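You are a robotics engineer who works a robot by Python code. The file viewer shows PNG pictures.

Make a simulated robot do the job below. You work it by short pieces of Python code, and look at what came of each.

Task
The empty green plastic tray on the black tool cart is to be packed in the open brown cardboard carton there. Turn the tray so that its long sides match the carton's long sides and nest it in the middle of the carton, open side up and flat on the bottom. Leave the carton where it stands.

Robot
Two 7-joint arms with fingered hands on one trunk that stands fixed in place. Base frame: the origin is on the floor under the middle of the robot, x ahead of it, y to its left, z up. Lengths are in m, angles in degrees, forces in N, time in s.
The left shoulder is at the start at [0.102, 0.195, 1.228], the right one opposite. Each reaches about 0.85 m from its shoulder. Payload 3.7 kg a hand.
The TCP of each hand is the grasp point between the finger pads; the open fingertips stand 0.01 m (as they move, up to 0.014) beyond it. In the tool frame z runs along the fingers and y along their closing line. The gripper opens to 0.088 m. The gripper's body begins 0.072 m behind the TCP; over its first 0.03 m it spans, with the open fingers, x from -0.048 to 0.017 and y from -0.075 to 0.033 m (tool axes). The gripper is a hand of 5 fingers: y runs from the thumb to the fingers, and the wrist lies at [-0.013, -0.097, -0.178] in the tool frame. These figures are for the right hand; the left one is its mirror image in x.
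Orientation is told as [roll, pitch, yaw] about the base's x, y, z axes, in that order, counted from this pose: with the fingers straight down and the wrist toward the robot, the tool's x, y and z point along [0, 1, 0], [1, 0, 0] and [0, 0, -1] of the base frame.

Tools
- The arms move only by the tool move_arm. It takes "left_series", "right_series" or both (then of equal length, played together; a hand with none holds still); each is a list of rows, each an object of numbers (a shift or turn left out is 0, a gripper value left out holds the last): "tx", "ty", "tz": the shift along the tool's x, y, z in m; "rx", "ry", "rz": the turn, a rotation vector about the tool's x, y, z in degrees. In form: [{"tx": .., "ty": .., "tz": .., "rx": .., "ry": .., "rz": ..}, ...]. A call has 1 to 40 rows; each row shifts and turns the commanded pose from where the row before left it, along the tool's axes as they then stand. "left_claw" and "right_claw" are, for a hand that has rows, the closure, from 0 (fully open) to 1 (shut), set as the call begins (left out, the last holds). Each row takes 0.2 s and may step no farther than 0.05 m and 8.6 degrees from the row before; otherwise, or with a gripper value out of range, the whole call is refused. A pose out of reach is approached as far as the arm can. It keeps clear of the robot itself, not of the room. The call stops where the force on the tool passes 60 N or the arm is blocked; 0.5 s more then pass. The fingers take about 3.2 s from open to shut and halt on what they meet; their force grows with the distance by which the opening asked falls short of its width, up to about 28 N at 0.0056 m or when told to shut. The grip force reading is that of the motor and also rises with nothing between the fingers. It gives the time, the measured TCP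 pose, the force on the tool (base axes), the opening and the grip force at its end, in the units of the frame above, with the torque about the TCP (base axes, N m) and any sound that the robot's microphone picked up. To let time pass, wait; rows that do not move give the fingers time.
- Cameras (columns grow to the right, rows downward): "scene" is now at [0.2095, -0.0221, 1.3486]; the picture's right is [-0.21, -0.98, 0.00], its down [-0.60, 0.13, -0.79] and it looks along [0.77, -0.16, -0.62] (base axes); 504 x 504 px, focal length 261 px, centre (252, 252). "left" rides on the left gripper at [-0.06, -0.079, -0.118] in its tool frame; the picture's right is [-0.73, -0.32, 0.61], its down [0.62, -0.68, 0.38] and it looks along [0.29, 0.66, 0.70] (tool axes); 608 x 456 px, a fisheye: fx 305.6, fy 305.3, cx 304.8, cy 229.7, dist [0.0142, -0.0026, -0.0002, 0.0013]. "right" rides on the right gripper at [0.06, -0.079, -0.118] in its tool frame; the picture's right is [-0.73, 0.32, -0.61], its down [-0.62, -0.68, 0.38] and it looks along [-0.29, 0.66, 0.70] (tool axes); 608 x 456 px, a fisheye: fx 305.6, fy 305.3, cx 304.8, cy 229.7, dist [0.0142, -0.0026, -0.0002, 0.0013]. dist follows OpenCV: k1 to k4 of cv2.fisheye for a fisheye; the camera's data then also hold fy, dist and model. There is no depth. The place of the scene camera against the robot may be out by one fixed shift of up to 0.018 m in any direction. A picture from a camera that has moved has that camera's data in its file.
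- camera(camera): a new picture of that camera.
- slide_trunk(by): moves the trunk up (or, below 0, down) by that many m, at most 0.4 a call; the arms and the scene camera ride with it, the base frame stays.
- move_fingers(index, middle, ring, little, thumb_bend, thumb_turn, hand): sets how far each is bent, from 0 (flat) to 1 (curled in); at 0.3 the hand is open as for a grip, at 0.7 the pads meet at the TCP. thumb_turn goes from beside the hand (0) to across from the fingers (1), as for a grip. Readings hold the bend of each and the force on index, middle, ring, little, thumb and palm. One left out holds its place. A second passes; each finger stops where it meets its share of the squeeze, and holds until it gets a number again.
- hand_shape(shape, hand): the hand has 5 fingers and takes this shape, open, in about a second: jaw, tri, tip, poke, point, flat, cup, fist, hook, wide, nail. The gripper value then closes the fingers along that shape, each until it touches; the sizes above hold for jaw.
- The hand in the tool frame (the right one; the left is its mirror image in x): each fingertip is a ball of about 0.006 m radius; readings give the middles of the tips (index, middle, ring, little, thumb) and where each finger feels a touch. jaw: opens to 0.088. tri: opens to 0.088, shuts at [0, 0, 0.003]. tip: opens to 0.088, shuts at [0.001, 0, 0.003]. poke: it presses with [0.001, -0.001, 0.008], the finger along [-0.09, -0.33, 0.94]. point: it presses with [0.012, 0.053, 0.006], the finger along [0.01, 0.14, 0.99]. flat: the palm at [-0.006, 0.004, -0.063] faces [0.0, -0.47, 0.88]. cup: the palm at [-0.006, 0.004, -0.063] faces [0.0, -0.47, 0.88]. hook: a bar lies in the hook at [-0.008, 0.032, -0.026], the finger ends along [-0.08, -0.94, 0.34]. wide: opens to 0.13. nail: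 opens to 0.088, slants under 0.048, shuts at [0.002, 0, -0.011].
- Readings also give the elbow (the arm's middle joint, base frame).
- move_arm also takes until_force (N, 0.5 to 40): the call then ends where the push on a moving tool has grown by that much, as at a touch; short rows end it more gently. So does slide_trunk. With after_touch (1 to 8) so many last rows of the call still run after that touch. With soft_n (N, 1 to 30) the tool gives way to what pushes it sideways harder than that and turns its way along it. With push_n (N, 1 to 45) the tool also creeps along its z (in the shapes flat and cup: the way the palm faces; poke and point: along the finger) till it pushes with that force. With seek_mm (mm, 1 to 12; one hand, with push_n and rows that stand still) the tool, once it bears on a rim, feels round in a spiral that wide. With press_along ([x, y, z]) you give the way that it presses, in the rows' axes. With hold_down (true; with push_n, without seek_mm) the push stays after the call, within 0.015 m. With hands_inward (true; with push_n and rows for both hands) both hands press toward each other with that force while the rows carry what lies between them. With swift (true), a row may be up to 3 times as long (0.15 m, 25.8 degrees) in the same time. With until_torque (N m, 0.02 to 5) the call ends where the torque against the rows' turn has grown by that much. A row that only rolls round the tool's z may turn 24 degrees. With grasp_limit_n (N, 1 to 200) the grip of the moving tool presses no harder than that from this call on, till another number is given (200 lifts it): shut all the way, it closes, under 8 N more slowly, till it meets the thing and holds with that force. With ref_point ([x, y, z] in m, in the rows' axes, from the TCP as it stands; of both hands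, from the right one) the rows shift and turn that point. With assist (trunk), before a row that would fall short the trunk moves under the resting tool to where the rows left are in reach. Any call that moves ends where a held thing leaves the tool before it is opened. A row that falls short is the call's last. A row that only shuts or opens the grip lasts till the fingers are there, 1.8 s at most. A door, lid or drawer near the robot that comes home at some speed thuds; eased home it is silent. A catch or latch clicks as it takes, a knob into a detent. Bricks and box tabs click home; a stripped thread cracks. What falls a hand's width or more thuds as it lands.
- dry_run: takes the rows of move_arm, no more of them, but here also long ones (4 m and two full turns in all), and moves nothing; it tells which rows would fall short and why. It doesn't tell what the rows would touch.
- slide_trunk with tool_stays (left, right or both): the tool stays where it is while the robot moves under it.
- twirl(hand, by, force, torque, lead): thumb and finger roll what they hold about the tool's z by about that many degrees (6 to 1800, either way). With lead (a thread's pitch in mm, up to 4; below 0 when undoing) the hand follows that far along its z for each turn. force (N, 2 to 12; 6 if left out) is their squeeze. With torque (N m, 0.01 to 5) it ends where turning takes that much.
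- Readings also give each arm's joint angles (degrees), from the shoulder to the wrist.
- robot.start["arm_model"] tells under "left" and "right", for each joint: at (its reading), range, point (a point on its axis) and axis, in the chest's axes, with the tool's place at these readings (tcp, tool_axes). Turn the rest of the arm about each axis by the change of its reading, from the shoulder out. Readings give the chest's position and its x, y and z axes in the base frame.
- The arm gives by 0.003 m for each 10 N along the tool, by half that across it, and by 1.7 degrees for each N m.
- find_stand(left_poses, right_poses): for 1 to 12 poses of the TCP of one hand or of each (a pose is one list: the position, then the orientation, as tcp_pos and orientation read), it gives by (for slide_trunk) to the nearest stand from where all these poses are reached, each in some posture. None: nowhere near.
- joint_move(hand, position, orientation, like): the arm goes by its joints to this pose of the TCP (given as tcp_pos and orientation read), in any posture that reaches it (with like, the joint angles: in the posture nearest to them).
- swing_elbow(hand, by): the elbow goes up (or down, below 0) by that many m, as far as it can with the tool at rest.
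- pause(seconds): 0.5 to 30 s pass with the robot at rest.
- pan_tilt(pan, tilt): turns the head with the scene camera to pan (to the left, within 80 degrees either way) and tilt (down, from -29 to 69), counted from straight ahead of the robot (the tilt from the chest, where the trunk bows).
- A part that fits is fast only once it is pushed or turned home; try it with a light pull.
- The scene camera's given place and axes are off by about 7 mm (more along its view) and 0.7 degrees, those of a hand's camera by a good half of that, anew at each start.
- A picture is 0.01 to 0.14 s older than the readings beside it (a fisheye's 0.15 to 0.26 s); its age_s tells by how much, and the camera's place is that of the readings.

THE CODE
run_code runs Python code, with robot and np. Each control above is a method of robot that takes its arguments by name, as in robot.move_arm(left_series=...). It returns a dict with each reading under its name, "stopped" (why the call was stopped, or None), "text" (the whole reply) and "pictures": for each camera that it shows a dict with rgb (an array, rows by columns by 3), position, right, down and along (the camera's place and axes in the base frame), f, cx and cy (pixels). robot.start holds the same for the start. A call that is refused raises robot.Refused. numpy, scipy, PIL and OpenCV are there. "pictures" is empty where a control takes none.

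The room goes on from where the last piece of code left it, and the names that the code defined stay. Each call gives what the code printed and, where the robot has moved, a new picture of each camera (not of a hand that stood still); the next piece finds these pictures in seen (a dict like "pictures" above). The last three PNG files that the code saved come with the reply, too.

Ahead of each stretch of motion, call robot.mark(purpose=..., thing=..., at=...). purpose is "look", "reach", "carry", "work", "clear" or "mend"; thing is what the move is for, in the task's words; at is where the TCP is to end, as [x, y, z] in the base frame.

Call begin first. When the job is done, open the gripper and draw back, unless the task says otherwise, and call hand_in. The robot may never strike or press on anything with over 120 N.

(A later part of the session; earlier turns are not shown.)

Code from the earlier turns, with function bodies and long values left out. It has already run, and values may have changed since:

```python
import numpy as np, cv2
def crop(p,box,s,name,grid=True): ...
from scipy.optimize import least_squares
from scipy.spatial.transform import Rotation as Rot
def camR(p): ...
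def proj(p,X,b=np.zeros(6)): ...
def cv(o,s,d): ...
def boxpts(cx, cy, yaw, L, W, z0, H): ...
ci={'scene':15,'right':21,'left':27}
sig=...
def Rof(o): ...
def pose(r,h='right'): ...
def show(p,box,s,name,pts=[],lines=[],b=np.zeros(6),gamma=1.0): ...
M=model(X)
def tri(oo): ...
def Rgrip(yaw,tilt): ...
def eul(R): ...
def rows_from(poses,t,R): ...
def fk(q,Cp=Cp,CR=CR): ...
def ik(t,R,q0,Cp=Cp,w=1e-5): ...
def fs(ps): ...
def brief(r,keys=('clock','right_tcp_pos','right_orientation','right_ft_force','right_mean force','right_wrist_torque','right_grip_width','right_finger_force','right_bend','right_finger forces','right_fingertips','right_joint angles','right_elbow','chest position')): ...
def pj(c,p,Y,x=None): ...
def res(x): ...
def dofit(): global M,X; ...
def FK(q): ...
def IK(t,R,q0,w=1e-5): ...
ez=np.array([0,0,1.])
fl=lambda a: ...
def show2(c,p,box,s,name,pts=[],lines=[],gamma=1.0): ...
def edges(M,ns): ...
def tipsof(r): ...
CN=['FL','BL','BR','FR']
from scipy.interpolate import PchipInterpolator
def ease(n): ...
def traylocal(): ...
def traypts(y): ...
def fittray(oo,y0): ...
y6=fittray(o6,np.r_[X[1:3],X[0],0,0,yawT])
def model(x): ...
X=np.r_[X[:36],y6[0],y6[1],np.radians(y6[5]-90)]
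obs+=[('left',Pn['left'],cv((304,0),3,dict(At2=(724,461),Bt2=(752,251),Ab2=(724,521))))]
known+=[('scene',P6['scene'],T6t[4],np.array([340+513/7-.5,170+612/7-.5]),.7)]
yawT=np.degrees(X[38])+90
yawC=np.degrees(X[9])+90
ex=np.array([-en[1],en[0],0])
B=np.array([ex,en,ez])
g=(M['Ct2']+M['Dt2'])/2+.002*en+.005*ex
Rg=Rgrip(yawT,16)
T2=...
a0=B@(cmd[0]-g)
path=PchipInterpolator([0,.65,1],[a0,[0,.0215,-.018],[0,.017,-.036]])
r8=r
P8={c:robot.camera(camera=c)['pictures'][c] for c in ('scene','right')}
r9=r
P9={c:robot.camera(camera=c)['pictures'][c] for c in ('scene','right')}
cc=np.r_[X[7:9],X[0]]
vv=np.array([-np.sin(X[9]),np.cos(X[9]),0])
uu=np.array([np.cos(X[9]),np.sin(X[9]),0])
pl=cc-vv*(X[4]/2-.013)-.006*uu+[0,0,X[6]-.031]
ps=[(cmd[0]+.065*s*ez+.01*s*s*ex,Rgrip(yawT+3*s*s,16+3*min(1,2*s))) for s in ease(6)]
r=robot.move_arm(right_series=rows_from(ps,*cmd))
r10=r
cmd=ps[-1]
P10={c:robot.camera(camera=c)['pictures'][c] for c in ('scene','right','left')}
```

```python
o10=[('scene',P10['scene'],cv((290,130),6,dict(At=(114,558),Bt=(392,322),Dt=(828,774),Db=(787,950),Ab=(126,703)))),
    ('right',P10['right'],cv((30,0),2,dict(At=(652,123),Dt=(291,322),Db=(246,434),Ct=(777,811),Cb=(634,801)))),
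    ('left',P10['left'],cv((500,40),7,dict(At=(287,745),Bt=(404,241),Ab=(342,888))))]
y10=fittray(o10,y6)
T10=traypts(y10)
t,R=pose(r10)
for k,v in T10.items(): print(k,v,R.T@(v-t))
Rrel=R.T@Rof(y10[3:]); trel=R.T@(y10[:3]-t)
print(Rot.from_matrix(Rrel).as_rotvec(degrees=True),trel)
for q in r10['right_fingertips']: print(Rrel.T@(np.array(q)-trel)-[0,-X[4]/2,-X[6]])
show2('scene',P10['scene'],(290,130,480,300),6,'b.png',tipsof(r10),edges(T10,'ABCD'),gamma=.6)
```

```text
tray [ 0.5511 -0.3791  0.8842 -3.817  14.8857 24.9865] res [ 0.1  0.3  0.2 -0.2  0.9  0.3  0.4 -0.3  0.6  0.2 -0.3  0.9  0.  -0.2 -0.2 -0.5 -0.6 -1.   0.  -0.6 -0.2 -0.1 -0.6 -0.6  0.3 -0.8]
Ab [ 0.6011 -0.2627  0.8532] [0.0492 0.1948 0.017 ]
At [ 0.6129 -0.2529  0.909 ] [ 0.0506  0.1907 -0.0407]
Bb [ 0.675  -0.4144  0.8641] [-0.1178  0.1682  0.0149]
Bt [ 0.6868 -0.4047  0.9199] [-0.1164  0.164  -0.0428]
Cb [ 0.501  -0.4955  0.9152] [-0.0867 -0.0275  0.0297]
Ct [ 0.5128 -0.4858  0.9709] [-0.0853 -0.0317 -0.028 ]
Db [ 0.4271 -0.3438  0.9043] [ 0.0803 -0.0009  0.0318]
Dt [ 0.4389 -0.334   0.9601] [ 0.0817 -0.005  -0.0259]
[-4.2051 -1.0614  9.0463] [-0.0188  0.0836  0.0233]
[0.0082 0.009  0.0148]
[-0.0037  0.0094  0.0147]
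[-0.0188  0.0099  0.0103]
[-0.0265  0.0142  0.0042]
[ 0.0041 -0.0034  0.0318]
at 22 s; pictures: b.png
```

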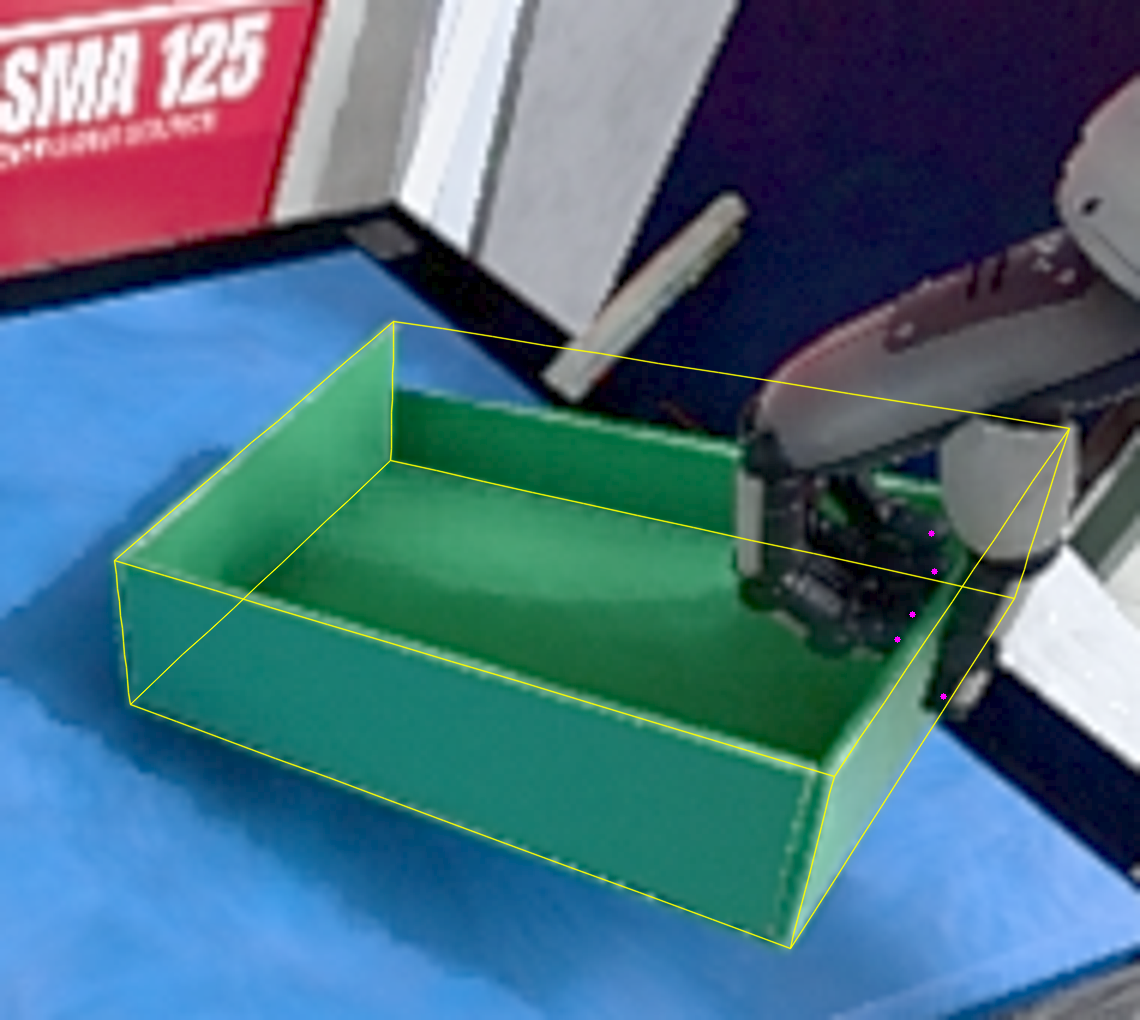

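```python
def handfor(y):
    Rh=Rof(y[3:])@Rrel.T; return y[:3]-Rh@trel,Rh
def ray(c,p,u,plane_p,plane_n):
    s=least_squares(lambda Y:np.r_[pj(c,p,Y)[0]-u,1000*(Y-plane_p)@plane_n],plane_p); return s.x
Rt=Rof(y10[3:])
for u in [(962,716),(992,680),(1035,590),(1060,560),(1073,500),(1075,430)]:
    Y=ray('scene',P10['scene'],np.array([290,130])+np.array(u)/6-.5,y10[:3]+.004*Rt[:,0],Rt[:,0]); print(u,Rt.T@(Y-y10[:3])-[0,-X[4]/2,-X[6]])
BC=np.array([uu,vv,ez])
sm=lambda s,a,b:(lambda v:3*v*v-2*v**3)(np.clip((s-a)/(b-a),0,1))
hov=cc-.008*uu+[0,0,X[12]+.025]
t,R=pose(r10)
p0=y10[:3]; c1=p0+[0,.12,0]; c2=hov-.07*uu-.07*vv
N=24; ys=[]
for s in np.arange(1,N+1)/N:
    w=sm(s,.03,1); xy=(1-w)**3*p0+3*w*(1-w)**2*c1+3*w*w*(1-w)*c2+w**3*hov
    z=p0[2]+(hov[2]+.02-p0[2])*sm(s,-.03,.38)-.02*sm(s,.7,1)
    k=1-sm(s,0,.35)
    ys.append(np.r_[xy[:2],z,y10[3]*k,y10[4]*k,y10[5]+(yawC-y10[5])*sm(s,.03,.88)])
ps=[handfor(y) for y in ys]
def clear(y):
    T=traypts(y); Pt=np.concatenate([np.linspace(a,b,15) for a,b in edges(T,'ABCD')]); q=(Pt-cc)@BC.T
    dbox=lambda lo_,hi_:np.linalg.norm(np.maximum(np.maximum(lo_-q,q-hi_),0),axis=1).min()
    W,L,H=X[11],X[10],X[12]
    return dbox(np.array([-W/2,-L/2,0]),np.array([W/2,L/2,H])),dbox(np.array([W/2-.004,-L/2,0]),np.array([W/2,L/2,H+.2]))
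rows=rows_from(ps,t,R)
for y,row in zip(ys,rows): v=np.array(list(row.values())); print(y.round(3),np.round(clear(y),3),np.linalg.norm(v[:3]).round(3),np.linalg.norm(v[3:]).round(1))
fin=handfor(np.r_[cc+[0,0,.003],0,0,yawC]); print(fin[0],eul(fin[1]))
print(robot.dry_run(right_series=rows_from(ps+[fin],t,R))['text'])
q=np.array(r10['right_joint angles'])
for a,b in ps[3::4]+[fin]:
    q,e=IK(a,b,q); print(q.round(0),round(e,4),FK(q)[2][3].round(2),FK(q)[2][5].round(2))
```

```text
(962, 716) [ 0.004  -0.0085  0.0367]
(992, 680) [ 0.004  -0.0123  0.0232]
(1035, 590) [ 0.004  -0.015  -0.0057]
(1060, 560) [ 0.004  -0.0177 -0.0153]
(1073, 500) [ 0.004  -0.0165 -0.0318]
(1075, 430) [ 0.004  -0.0128 -0.0495]
[ 0.551 -0.379  0.892 -3.668 14.303 25.034] [0.121 0.238] 0.007 0.6
[ 0.551 -0.376  0.902 -3.271 12.756 25.95 ] [0.117 0.237] 0.008 1.8
[ 0.551 -0.369  0.915 -2.704 10.546 27.938] [0.109 0.235] 0.011 3.0
[ 0.551 -0.359  0.929 -2.045  7.974 30.879] [0.098 0.232] 0.012 3.9
[ 0.552 -0.346  0.944 -1.37   5.342 34.653] [0.084 0.229] 0.013 4.6
[ 0.553 -0.329  0.958 -0.757  2.951 39.139] [0.068 0.226] 0.015 5.1
[ 0.554 -0.309  0.969 -0.283  1.103 44.216] [0.057 0.218] 0.017 5.4
[ 0.556 -0.287  0.977 -0.025  0.098 49.765] [0.054 0.201] 0.019 5.6
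[ 0.559 -0.262  0.98  -0.     0.    55.666] [0.049 0.176] 0.021 5.9
[ 0.562 -0.236  0.981 -0.     0.    61.797] [0.045 0.144] 0.024 6.1
[ 0.566 -0.208  0.981 -0.     0.    68.039] [0.045 0.114] 0.026 6.2
[ 0.571 -0.18   0.981 -0.     0.    74.271] [0.045 0.094] 0.028 6.2
[ 0.576 -0.152  0.981 -0.     0.    80.374] [0.045 0.083] 0.029 6.1
[ 0.581 -0.125  0.981 -0.     0.    86.226] [0.045 0.074] 0.029 5.9
[ 0.587 -0.099  0.981 -0.     0.    91.708] [0.045 0.065] 0.029 5.5
[ 0.593 -0.075  0.981 -0.     0.    96.699] [0.045 0.058] 0.027 5.0
[  0.599  -0.054   0.98   -0.      0.    101.079] [0.045 0.051] 0.025 4.4
[  0.605  -0.035   0.979  -0.      0.    104.727] [0.044 0.045] 0.023 3.6
[  0.611  -0.019   0.976  -0.      0.    107.524] [0.041 0.039] 0.019 2.8
[  0.615  -0.007   0.972  -0.      0.    109.349] [0.037 0.033] 0.016 1.8
[  0.619   0.003   0.968  -0.      0.    110.082] [0.033 0.027] 0.012 0.7
[  0.622   0.01    0.964  -0.      0.    110.09 ] [0.029 0.022] 0.009 0.0
[  0.624   0.015   0.962  -0.      0.    110.09 ] [0.026 0.018] 0.005 0.0
[  0.625   0.016   0.961  -0.      0.    110.09 ] [0.025 0.017] 0.002 0.0
[ 0.6564 -0.0612  0.8788] [  1.3908   4.1035 119.1908]
every row is in reach
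right fingertips at the last pose, as now bent (base frame): [[0.655, -0.066, 0.895], [0.665, -0.061, 0.896], [0.679, -0.056, 0.901], [0.685, -0.049, 0.906], [0.663, -0.077, 0.879]]
[ 79. 105. -51. 122. 108. -64. -21.] 0.0 [ 0.15 -0.52  1.18] [ 0.45 -0.44  1.16]
[ 84.  97. -47. 120. 118. -70. -36.] 0.0 [ 0.18 -0.53  1.15] [ 0.47 -0.43  1.19]
[ 94.  72. -49. 114. 114. -86. -40.] 0.0 [ 0.31 -0.5   1.09] [ 0.55 -0.34  1.19]
[102.  47. -56. 100. 111. -95. -51.] 0.0 [ 0.42 -0.42  1.07] [ 0.64 -0.24  1.19]
[105.  32. -60.  85. 109. -99. -61.] 0.0 [ 0.48 -0.35  1.08] [ 0.69 -0.15  1.19]
[105.  28. -62.  81. 107. -98. -63.] 0.0 [ 0.49 -0.33  1.07] [ 0.7  -0.13  1.17]
[ 96.  27. -66.  78. 100. -90. -71.] 0.0 [ 0.48 -0.32  1.02] [ 0.71 -0.13  1.06]
at 22 s; pictures: scene
```

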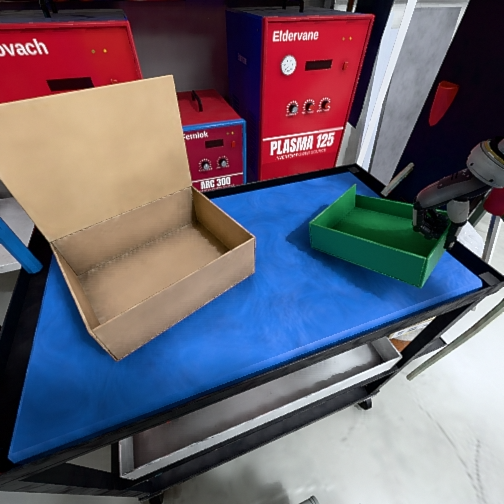

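```python
hov=cc-.018*uu+.002*vv+[0,0,X[12]+.033]
c2=hov-.06*uu-.07*vv
N=23; ys=[]
for s in np.arange(1,N+1)/N:
    w=sm(s,.03,1); xy=(1-w)**3*p0+3*w*(1-w)**2*c1+3*w*w*(1-w)*c2+w**3*hov
    z=p0[2]+(hov[2]+.015-p0[2])*sm(s,-.03,.38)-.015*sm(s,.7,1)
    k=1-sm(s,0,.35)
    ys.append(np.r_[xy[:2],z,y10[3]*k,y10[4]*k,y10[5]+(yawC-y10[5])*sm(s,.03,.9)])
ps=[handfor(y) for y in ys]
rows=rows_from(ps,*cmd)
robot.mark(purpose="carry",thing="green plastic tray",at=fl(fin[0]))
r=robot.move_arm(right_series=rows); brief(r); r11=r; cmd=ps[-1]
print(cmd[0],eul(cmd[1]))
P11={c:robot.camera(camera=c)['pictures'][c] for c in ('scene','right','left')}
def traynow(r):
    t,R=pose(r); return np.r_[t+R@trel,eul(R@Rrel)]
y11=traynow(r11); T11=traypts(y11); print(y11)
EC=[(a,b,(255,0,0)) for a,b in edges(M,CN)]
show2('right',P11['right'],(60,0,540,456),2,'a.png',[],edges(T11,'ABCD')+EC,gamma=.7)
show2('scene',P11['scene'],(10,100,280,370),4,'b.png',[],edges(T11,'ABCD')+EC,gamma=.7)
show2('left',P11['left'],(280,90,540,360),4,'c.png',[],edges(T11,'ABCD')+EC,gamma=.8)
```

```text
stopped None
clock: 26.7
right_tcp_pos: [0.638, -0.0653, 0.9995]
right_orientation: [1.2, 4.2, 119.4]
right_ft_force: [-0.6, 0.3, -1.9]
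right_wrist_torque: [-0.14, 0.01, 0.01]
right_grip_width: 0.0061
right_finger_force: 24.1
right_shape: fingers
right_bend: [0.79, 0.8, 0.81, 0.8, 0.7, 1.0]
right_finger forces: [15.7, 2.3, 6.7, 0.0, 23.0, 0.0]
right_fingertips: [[0.0045, -0.0071, -0.0128], [-0.0076, -0.0082, -0.0127], [-0.0222, -0.0108, -0.0176], [-0.0303, -0.0082, -0.0242], [0.002, -0.0188, 0.0051]]
right_touch: [[0.0075, -0.0106, -0.0072], [-0.0028, -0.0128, -0.0097], [-0.019, -0.0147, -0.0162], -, [0.0014, -0.0152, 0.0055]]
right_joint angles: [103.5, 27.8, -57.2, 84.4, 105.5, -100.9, -59.5]
right_elbow: [0.4864, -0.3263, 1.0686]
right joints allow a turn about the tool's z of: [250.0, -110.0]
trunk travel left (down, up): [-0.147, 0.269]
chest position: [0.1672, -0.0002, 1.1312]
head pan, tilt: [-20.0, 47.0]
[ 0.6388 -0.0655  0.9982] [  1.3908   4.1035 119.1908]
[  0.6138   0.0148   0.9697  -0.2032   0.0652 110.3132]
at 27 s; pictures: scene, right, a.png, b.png, c.png
```

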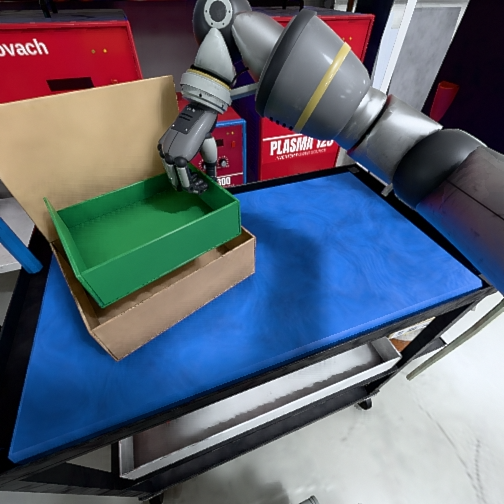

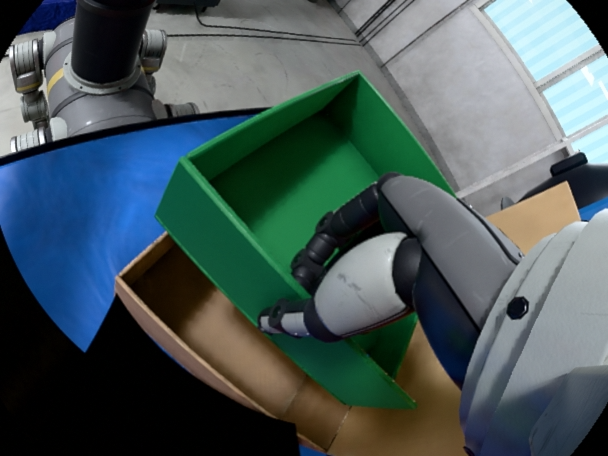

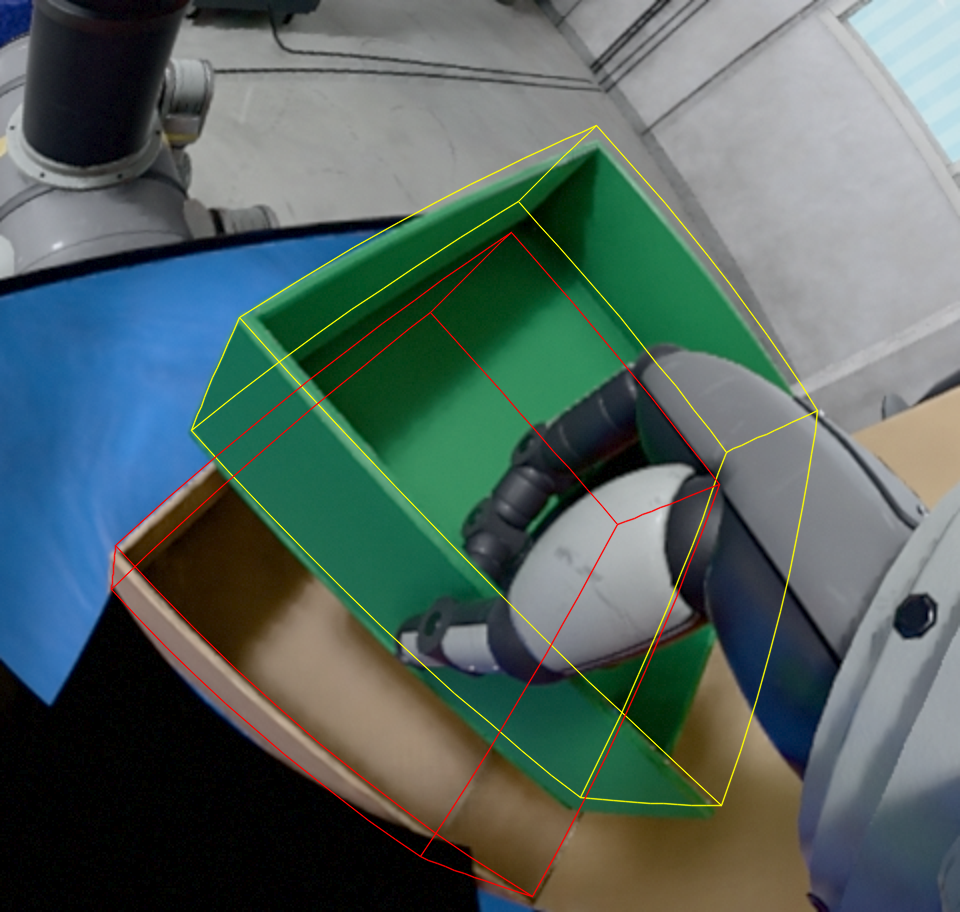

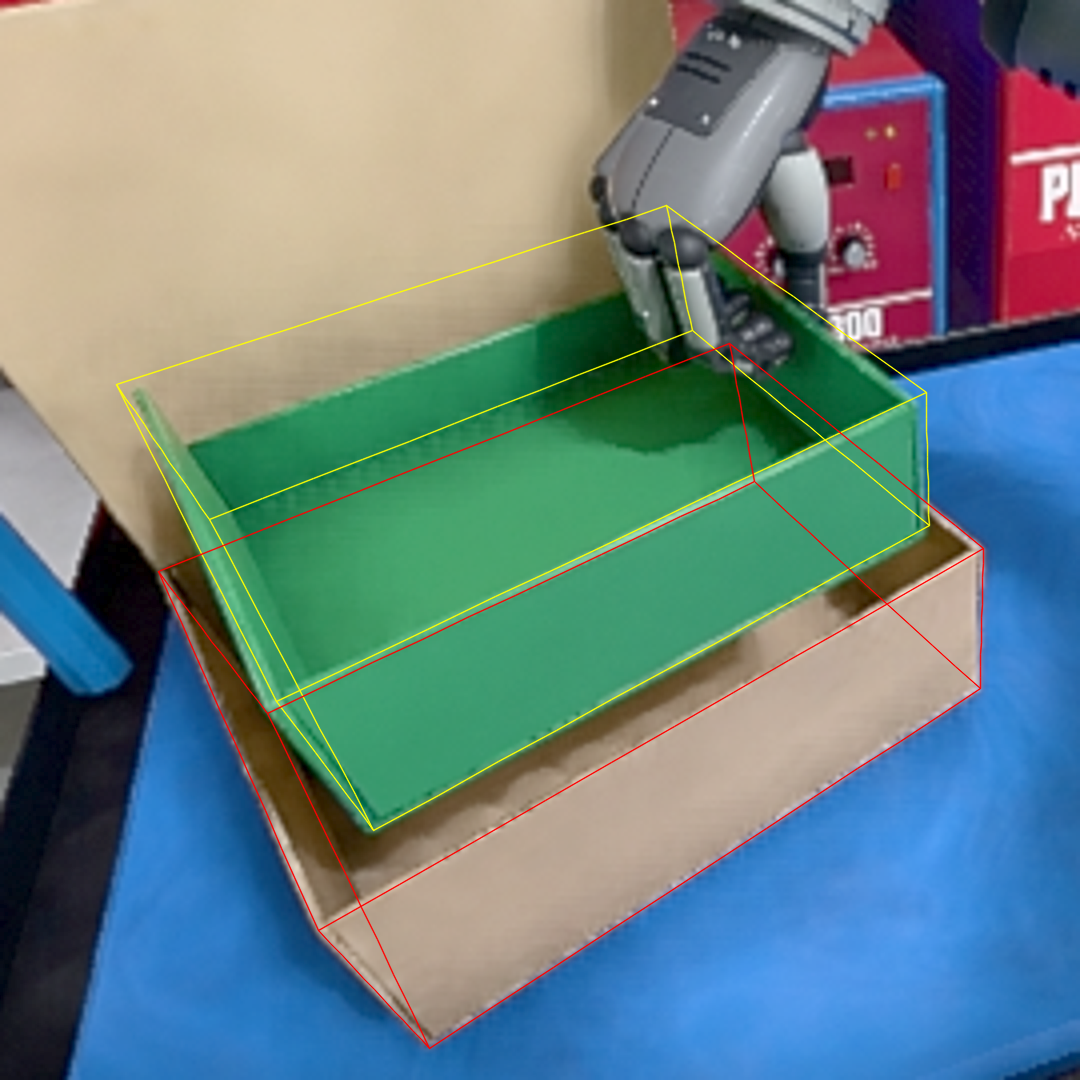

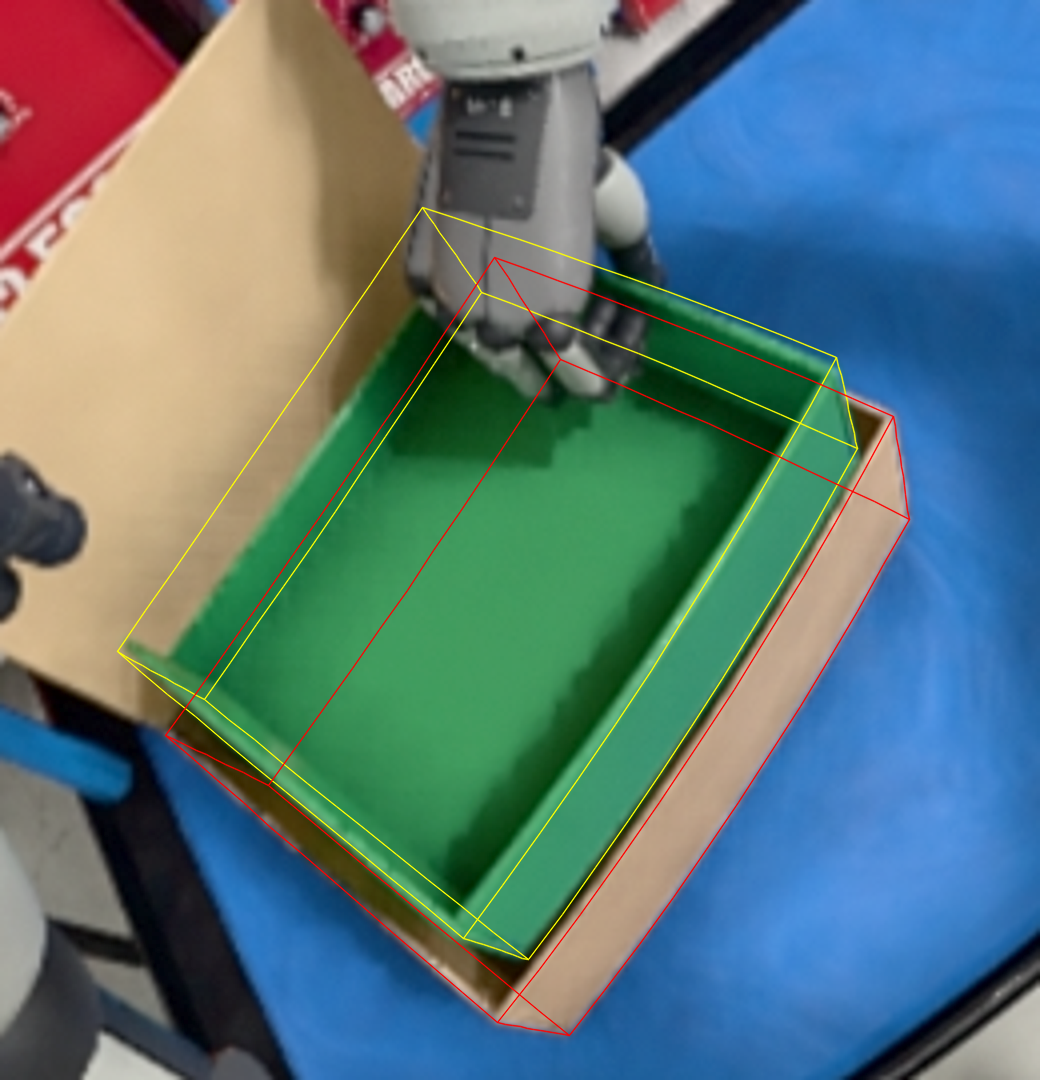

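```python
show2('right',P11['right'],(100,56,440,456),3,'a.png',gamma=.7)
show2('scene',P11['scene'],(35,180,265,370),5,'b.png',gamma=.8)
show2('left',P11['left'],(300,160,520,360),5,'c.png',gamma=.8)
```

```text
at 27 s; pictures: a.png, b.png, c.png
```

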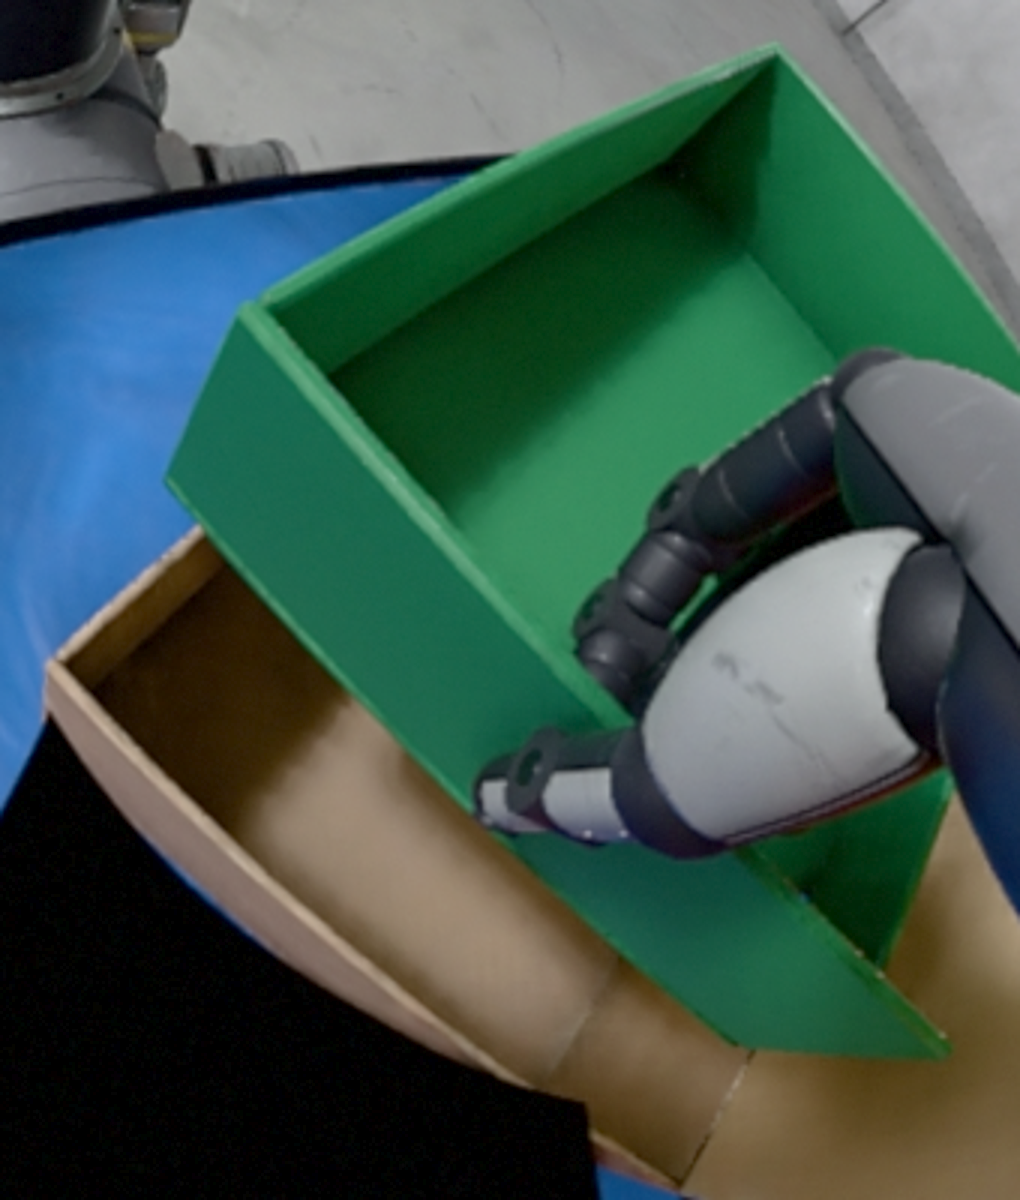

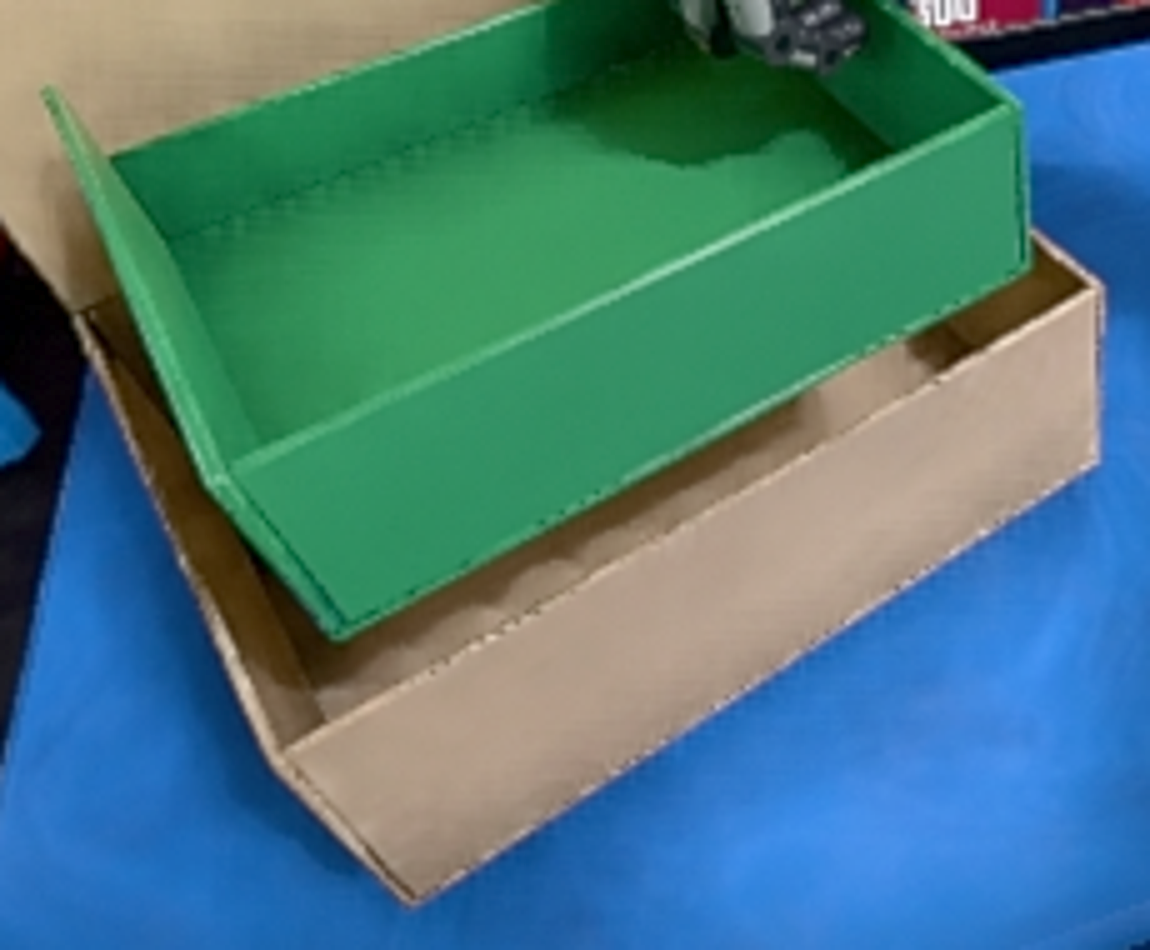

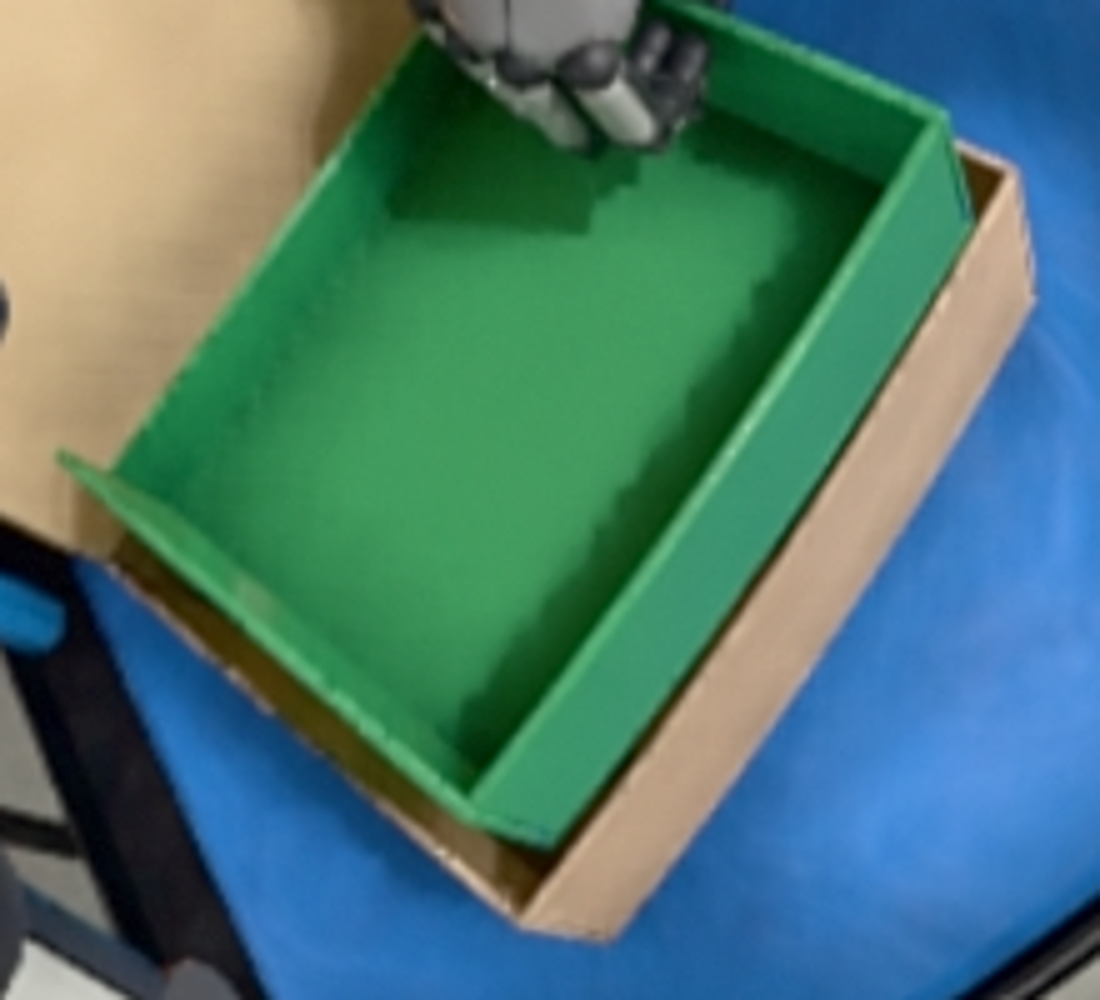

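```python
_model1=model
extra=[]   # suffixes of free 6-dof tray poses
def model(x):
    d=_model1(x); L,W,H=x[4:7]
    for k,sfx in enumerate(extra):
        y=x[39+6*k:45+6*k]; Rt=Rof(np.degrees(y[3:]))
        for n,(a,b) in dict(A=(1,1),B=(-1,1),C=(-1,-1),D=(1,-1)).items():
            d[n+'b'+sfx]=y[:3]+Rt@[a*W/2,b*L/2,0]; d[n+'t'+sfx]=y[:3]+Rt@[a*W/2,b*L/2,-H]
    return d
def addview(sfx,oo,y0):
    global X,obs
    extra.append(sfx); X=np.r_[X,y0[:3],np.radians(y0[3:])]
    obs+=[(c,p,{(n+sfx if len(n)==2 and n[0] in 'ABCD' else n):u for n,u in o.items()}) for c,p,o in oo]
def trayfit(sfx):
    k=extra.index(sfx); y=X[39+6*k:45+6*k]; return np.r_[y[:3],np.degrees(y[3:])]
def res(x):
    d=model(x); r=[]
    for c,p,o in obs:
        ks=list(o); Y=np.array([d[n] for n in ks]); s=np.hypot(.45,.0006*p['f']/np.linalg.norm(np.array([M0[n] for n in ks])-p['position'],axis=1))
        r+=list(((pj(c,p,Y,x)-np.array([o[n] for n in ks]))/s[:,None]).ravel())
    for c,p,Xk,u,s in known: r+=list((pj(c,p,Xk,x)[0]-u)/s)
    for c in ci: r+=list(x[ci[c]:ci[c]+6]/sig[c])
    r+=list(x[33:36]/.007)
    return np.array(r)
o11=[('right',P11['right'],cv((100,56),3,dict(At=(777,42),Dt=(240,311),Db=(164,480),Ct=(946,1061),Cb=(733,1047),FRt=(48,662),BRt=(683,1196)))),
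 ('scene',P11['scene'],cv((35,180),5,dict(At=(208,490),Bt=(40,90),Dt=(1022,105),Db=(1031,268),Ab=(334,644),FLt=(272,765),FRt=(1104,289),BLt=(73,313),FLb=(410,909),FRb=(1098,462)))),
 ('left',P11['left'],cv((300,160),5,dict(At=(469,822),Bt=(55,459),Dt=(946,110),Db=(975,221),Ab=(553,848),FLt=(521,928),FRt=(1018,166),FLb=(610,941),FRb=(1036,298))))]
addview('_10',o10,y10); addview('_11',o11,y11); M0=model(X)
fit=dofit()
def cartonframe():
    global cc,uu,vv,BC,yawC
    cc=np.r_[X[7:9],X[0]]; vv=np.array([-np.sin(X[9]),np.cos(X[9]),0]); uu=np.array([np.cos(X[9]),np.sin(X[9]),0]); BC=np.array([uu,vv,ez]); yawC=np.degrees(X[9])+90
cartonframe()
for c,p,o in obs[-3:]: print(c,{n:tuple((pj(c,p,M[n])[0]-u).round(1).tolist()) for n,u in o.items()})
y11=trayfit('_11'); print(y11,BC@(y11[:3]-cc),y11[5]-yawC)
for sfx,rr in (('_10',r10),('_11',r11)):
    t,R=pose(rr); y=trayfit(sfx); Rrel=R.T@Rof(y[3:]); trel=R.T@(y[:3]-t); print(Rot.from_matrix(Rrel).as_rotvec(degrees=True),trel)
    for q in rr['right_fingertips']: print('  ',Rrel.T@(np.array(q)-trel)-[0,-X[4]/2,-X[6]])
```

```text
[ 0.8452  0.6048 -0.3503 -1.0504  0.1989  0.169   0.058   0.6351  0.0187  0.3472  0.2581  0.1968  0.0892 -0.0006  0.1902] [-60.1817  19.894 ]
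[0.0009 0.0005 0.0005 0.0022 0.0004 0.0005 0.0004 0.0006 0.0005 0.0018 0.0005 0.0007 0.0006 0.0013 0.0009]
[[-0.0022 -0.0028 -0.0114  0.0104  0.0084 -0.0036]
 [ 0.0029 -0.0017 -0.0022 -0.0007  0.0027 -0.0062]
 [ 0.0015 -0.0023  0.0063  0.0038  0.0005  0.0046]] [ 0.0012  0.0075 -0.0094  0.5589 -0.3731 -1.0256  0.5518 -0.3791  0.8832 -0.0614  0.2582  0.4354  0.617   0.0144  0.9648  0.0007  0.0176  1.8943]
2.7923334264287725 0.790833117444939
right {'At_11': (-0.1, 0.3), 'Dt_11': (-0.5, 0.0), 'Db_11': (-0.5, 0.1), 'Ct_11': (0.2, -0.3), 'Cb_11': (-0.1, -0.3), 'FRt': (0.0, 0.5), 'BRt': (-1.0, -1.9)}
scene {'At_11': (0.1, -0.5), 'Bt_11': (-0.4, 0.3), 'Dt_11': (0.4, -0.3), 'Db_11': (0.2, -0.0), 'Ab_11': (0.3, -0.1), 'FLt': (-0.1, -0.5), 'FRt': (-0.2, -0.6), 'BLt': (0.0, 0.1), 'FLb': (0.1, -0.0), 'FRb': (0.2, -0.3)}
left {'At_11': (-0.4, 0.2), 'Bt_11': (-0.0, -0.1), 'Dt_11': (0.0, 0.4), 'Db_11': (-0.1, 0.1), 'Ab_11': (-0.4, -0.1), 'FLt': (0.2, -0.2), 'FRt': (-0.2, 0.7), 'FLb': (0.3, 0.5), 'FRb': (0.1, -0.1)}
[  0.617    0.0144   0.9648   0.0374   1.0097 108.5361] [-0.0185  0.0022  0.1197] -1.3578989448669745
[-4.3166 -0.7599  9.0793] [-0.0191  0.0845  0.024 ]
   [0.0086 0.0083 0.0141]
   [-0.0033  0.0087  0.014 ]
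   [-0.0184  0.0092  0.0095]
   [-0.026   0.0136  0.0033]
   [ 0.0044 -0.0042  0.0311]
[-3.2977 -0.665  10.8192] [-0.0214  0.0821  0.0283]
   [0.0085 0.0095 0.0115]
   [-0.0036  0.0107  0.0118]
   [-0.0185  0.0112  0.007 ]
   [-0.026   0.0156  0.0007]
   [ 0.0039 -0.0025  0.0288]
at 27 s; pictures: none, as the robot has not moved
```

```python
a0=BC@(y11[:3]-cc); a1=np.array([0,.001,.052])
N=11; ys=[]
for s in np.arange(1,N+1)/N:
    w=sm(s,-.02,.42); a=a0+(a1-a0)*[w,w,sm(s,.03,1)]
    ys.append(np.r_[cc+a@BC,y11[3]*(1-w),y11[4]*(1-w),y11[5]+(yawC+.2-y11[5])*w]); print(a)
ps=[handfor(y) for y in ys]
fin=handfor(np.r_[cc+[0,0,.004],0,0,yawC])
robot.mark(purpose="carry",thing="green plastic tray",at=fl(fin[0]))
r=robot.move_arm(right_series=rows_from(ps,*cmd)); brief(r); r12=r; cmd=ps[-1]
print(cmd[0],eul(cmd[1]))
P12={c:robot.camera(camera=c)['pictures'][c] for c in ('scene','right','left')}
show2('right',P12['right'],(100,56,440,456),3,'a.png',gamma=.7)
show2('scene',P12['scene'],(35,180,265,370),5,'b.png',gamma=.8)
show2('left',P12['left'],(300,160,520,360),5,'c.png',gamma=.8)
```

```text
[-0.0156  0.002   0.1189]
[-0.0104  0.0017  0.1152]
[-0.0048  0.0013  0.1091]
[-0.0008  0.0011  0.1012]
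[0.     0.001  0.0921]
[0.     0.001  0.0827]
[0.     0.001  0.0734]
[0.    0.001 0.065]
[0.     0.001  0.0582]
[0.     0.001  0.0537]
[0.    0.001 0.052]
stopped None
clock: 29.1
right_tcp_pos: [0.6564, -0.06, 0.9331]
right_orientation: [1.0, 3.2, 121.2]
right_ft_force: [0.0, -0.2, -2.4]
right_wrist_torque: [-0.15, -0.05, -0.01]
right_grip_width: 0.0061
right_finger_force: 23.6
right_shape: fingers
right_bend: [0.79, 0.8, 0.81, 0.8, 0.7, 1.0]
right_finger forces: [15.9, 2.5, 6.6, 0.0, 23.0, 0.0]
right_fingertips: [[0.0045, -0.0071, -0.0128], [-0.0076, -0.0082, -0.0127], [-0.0222, -0.0108, -0.0176], [-0.0303, -0.0082, -0.0242], [0.002, -0.0188, 0.0051]]
right_touch: [[0.0073, -0.011, -0.0066], [-0.0032, -0.0125, -0.009], [-0.0194, -0.015, -0.0169], -, [0.0007, -0.0163, 0.0055]]
right_joint angles: [98.1, 25.5, -58.9, 78.7, 100.9, -97.9, -68.6]
right_elbow: [0.4852, -0.3142, 1.033]
right joints allow a turn about the tool's z of: [230.0, -110.0]
trunk travel left (down, up): [-0.147, 0.269]
chest position: [0.1673, -0.0002, 1.1312]
head pan, tilt: [-20.0, 47.0]
[ 0.6581 -0.0601  0.9304] [  0.9726   3.2154 120.9435]
at 29 s; pictures: scene, right, a.png, b.png, c.png
```

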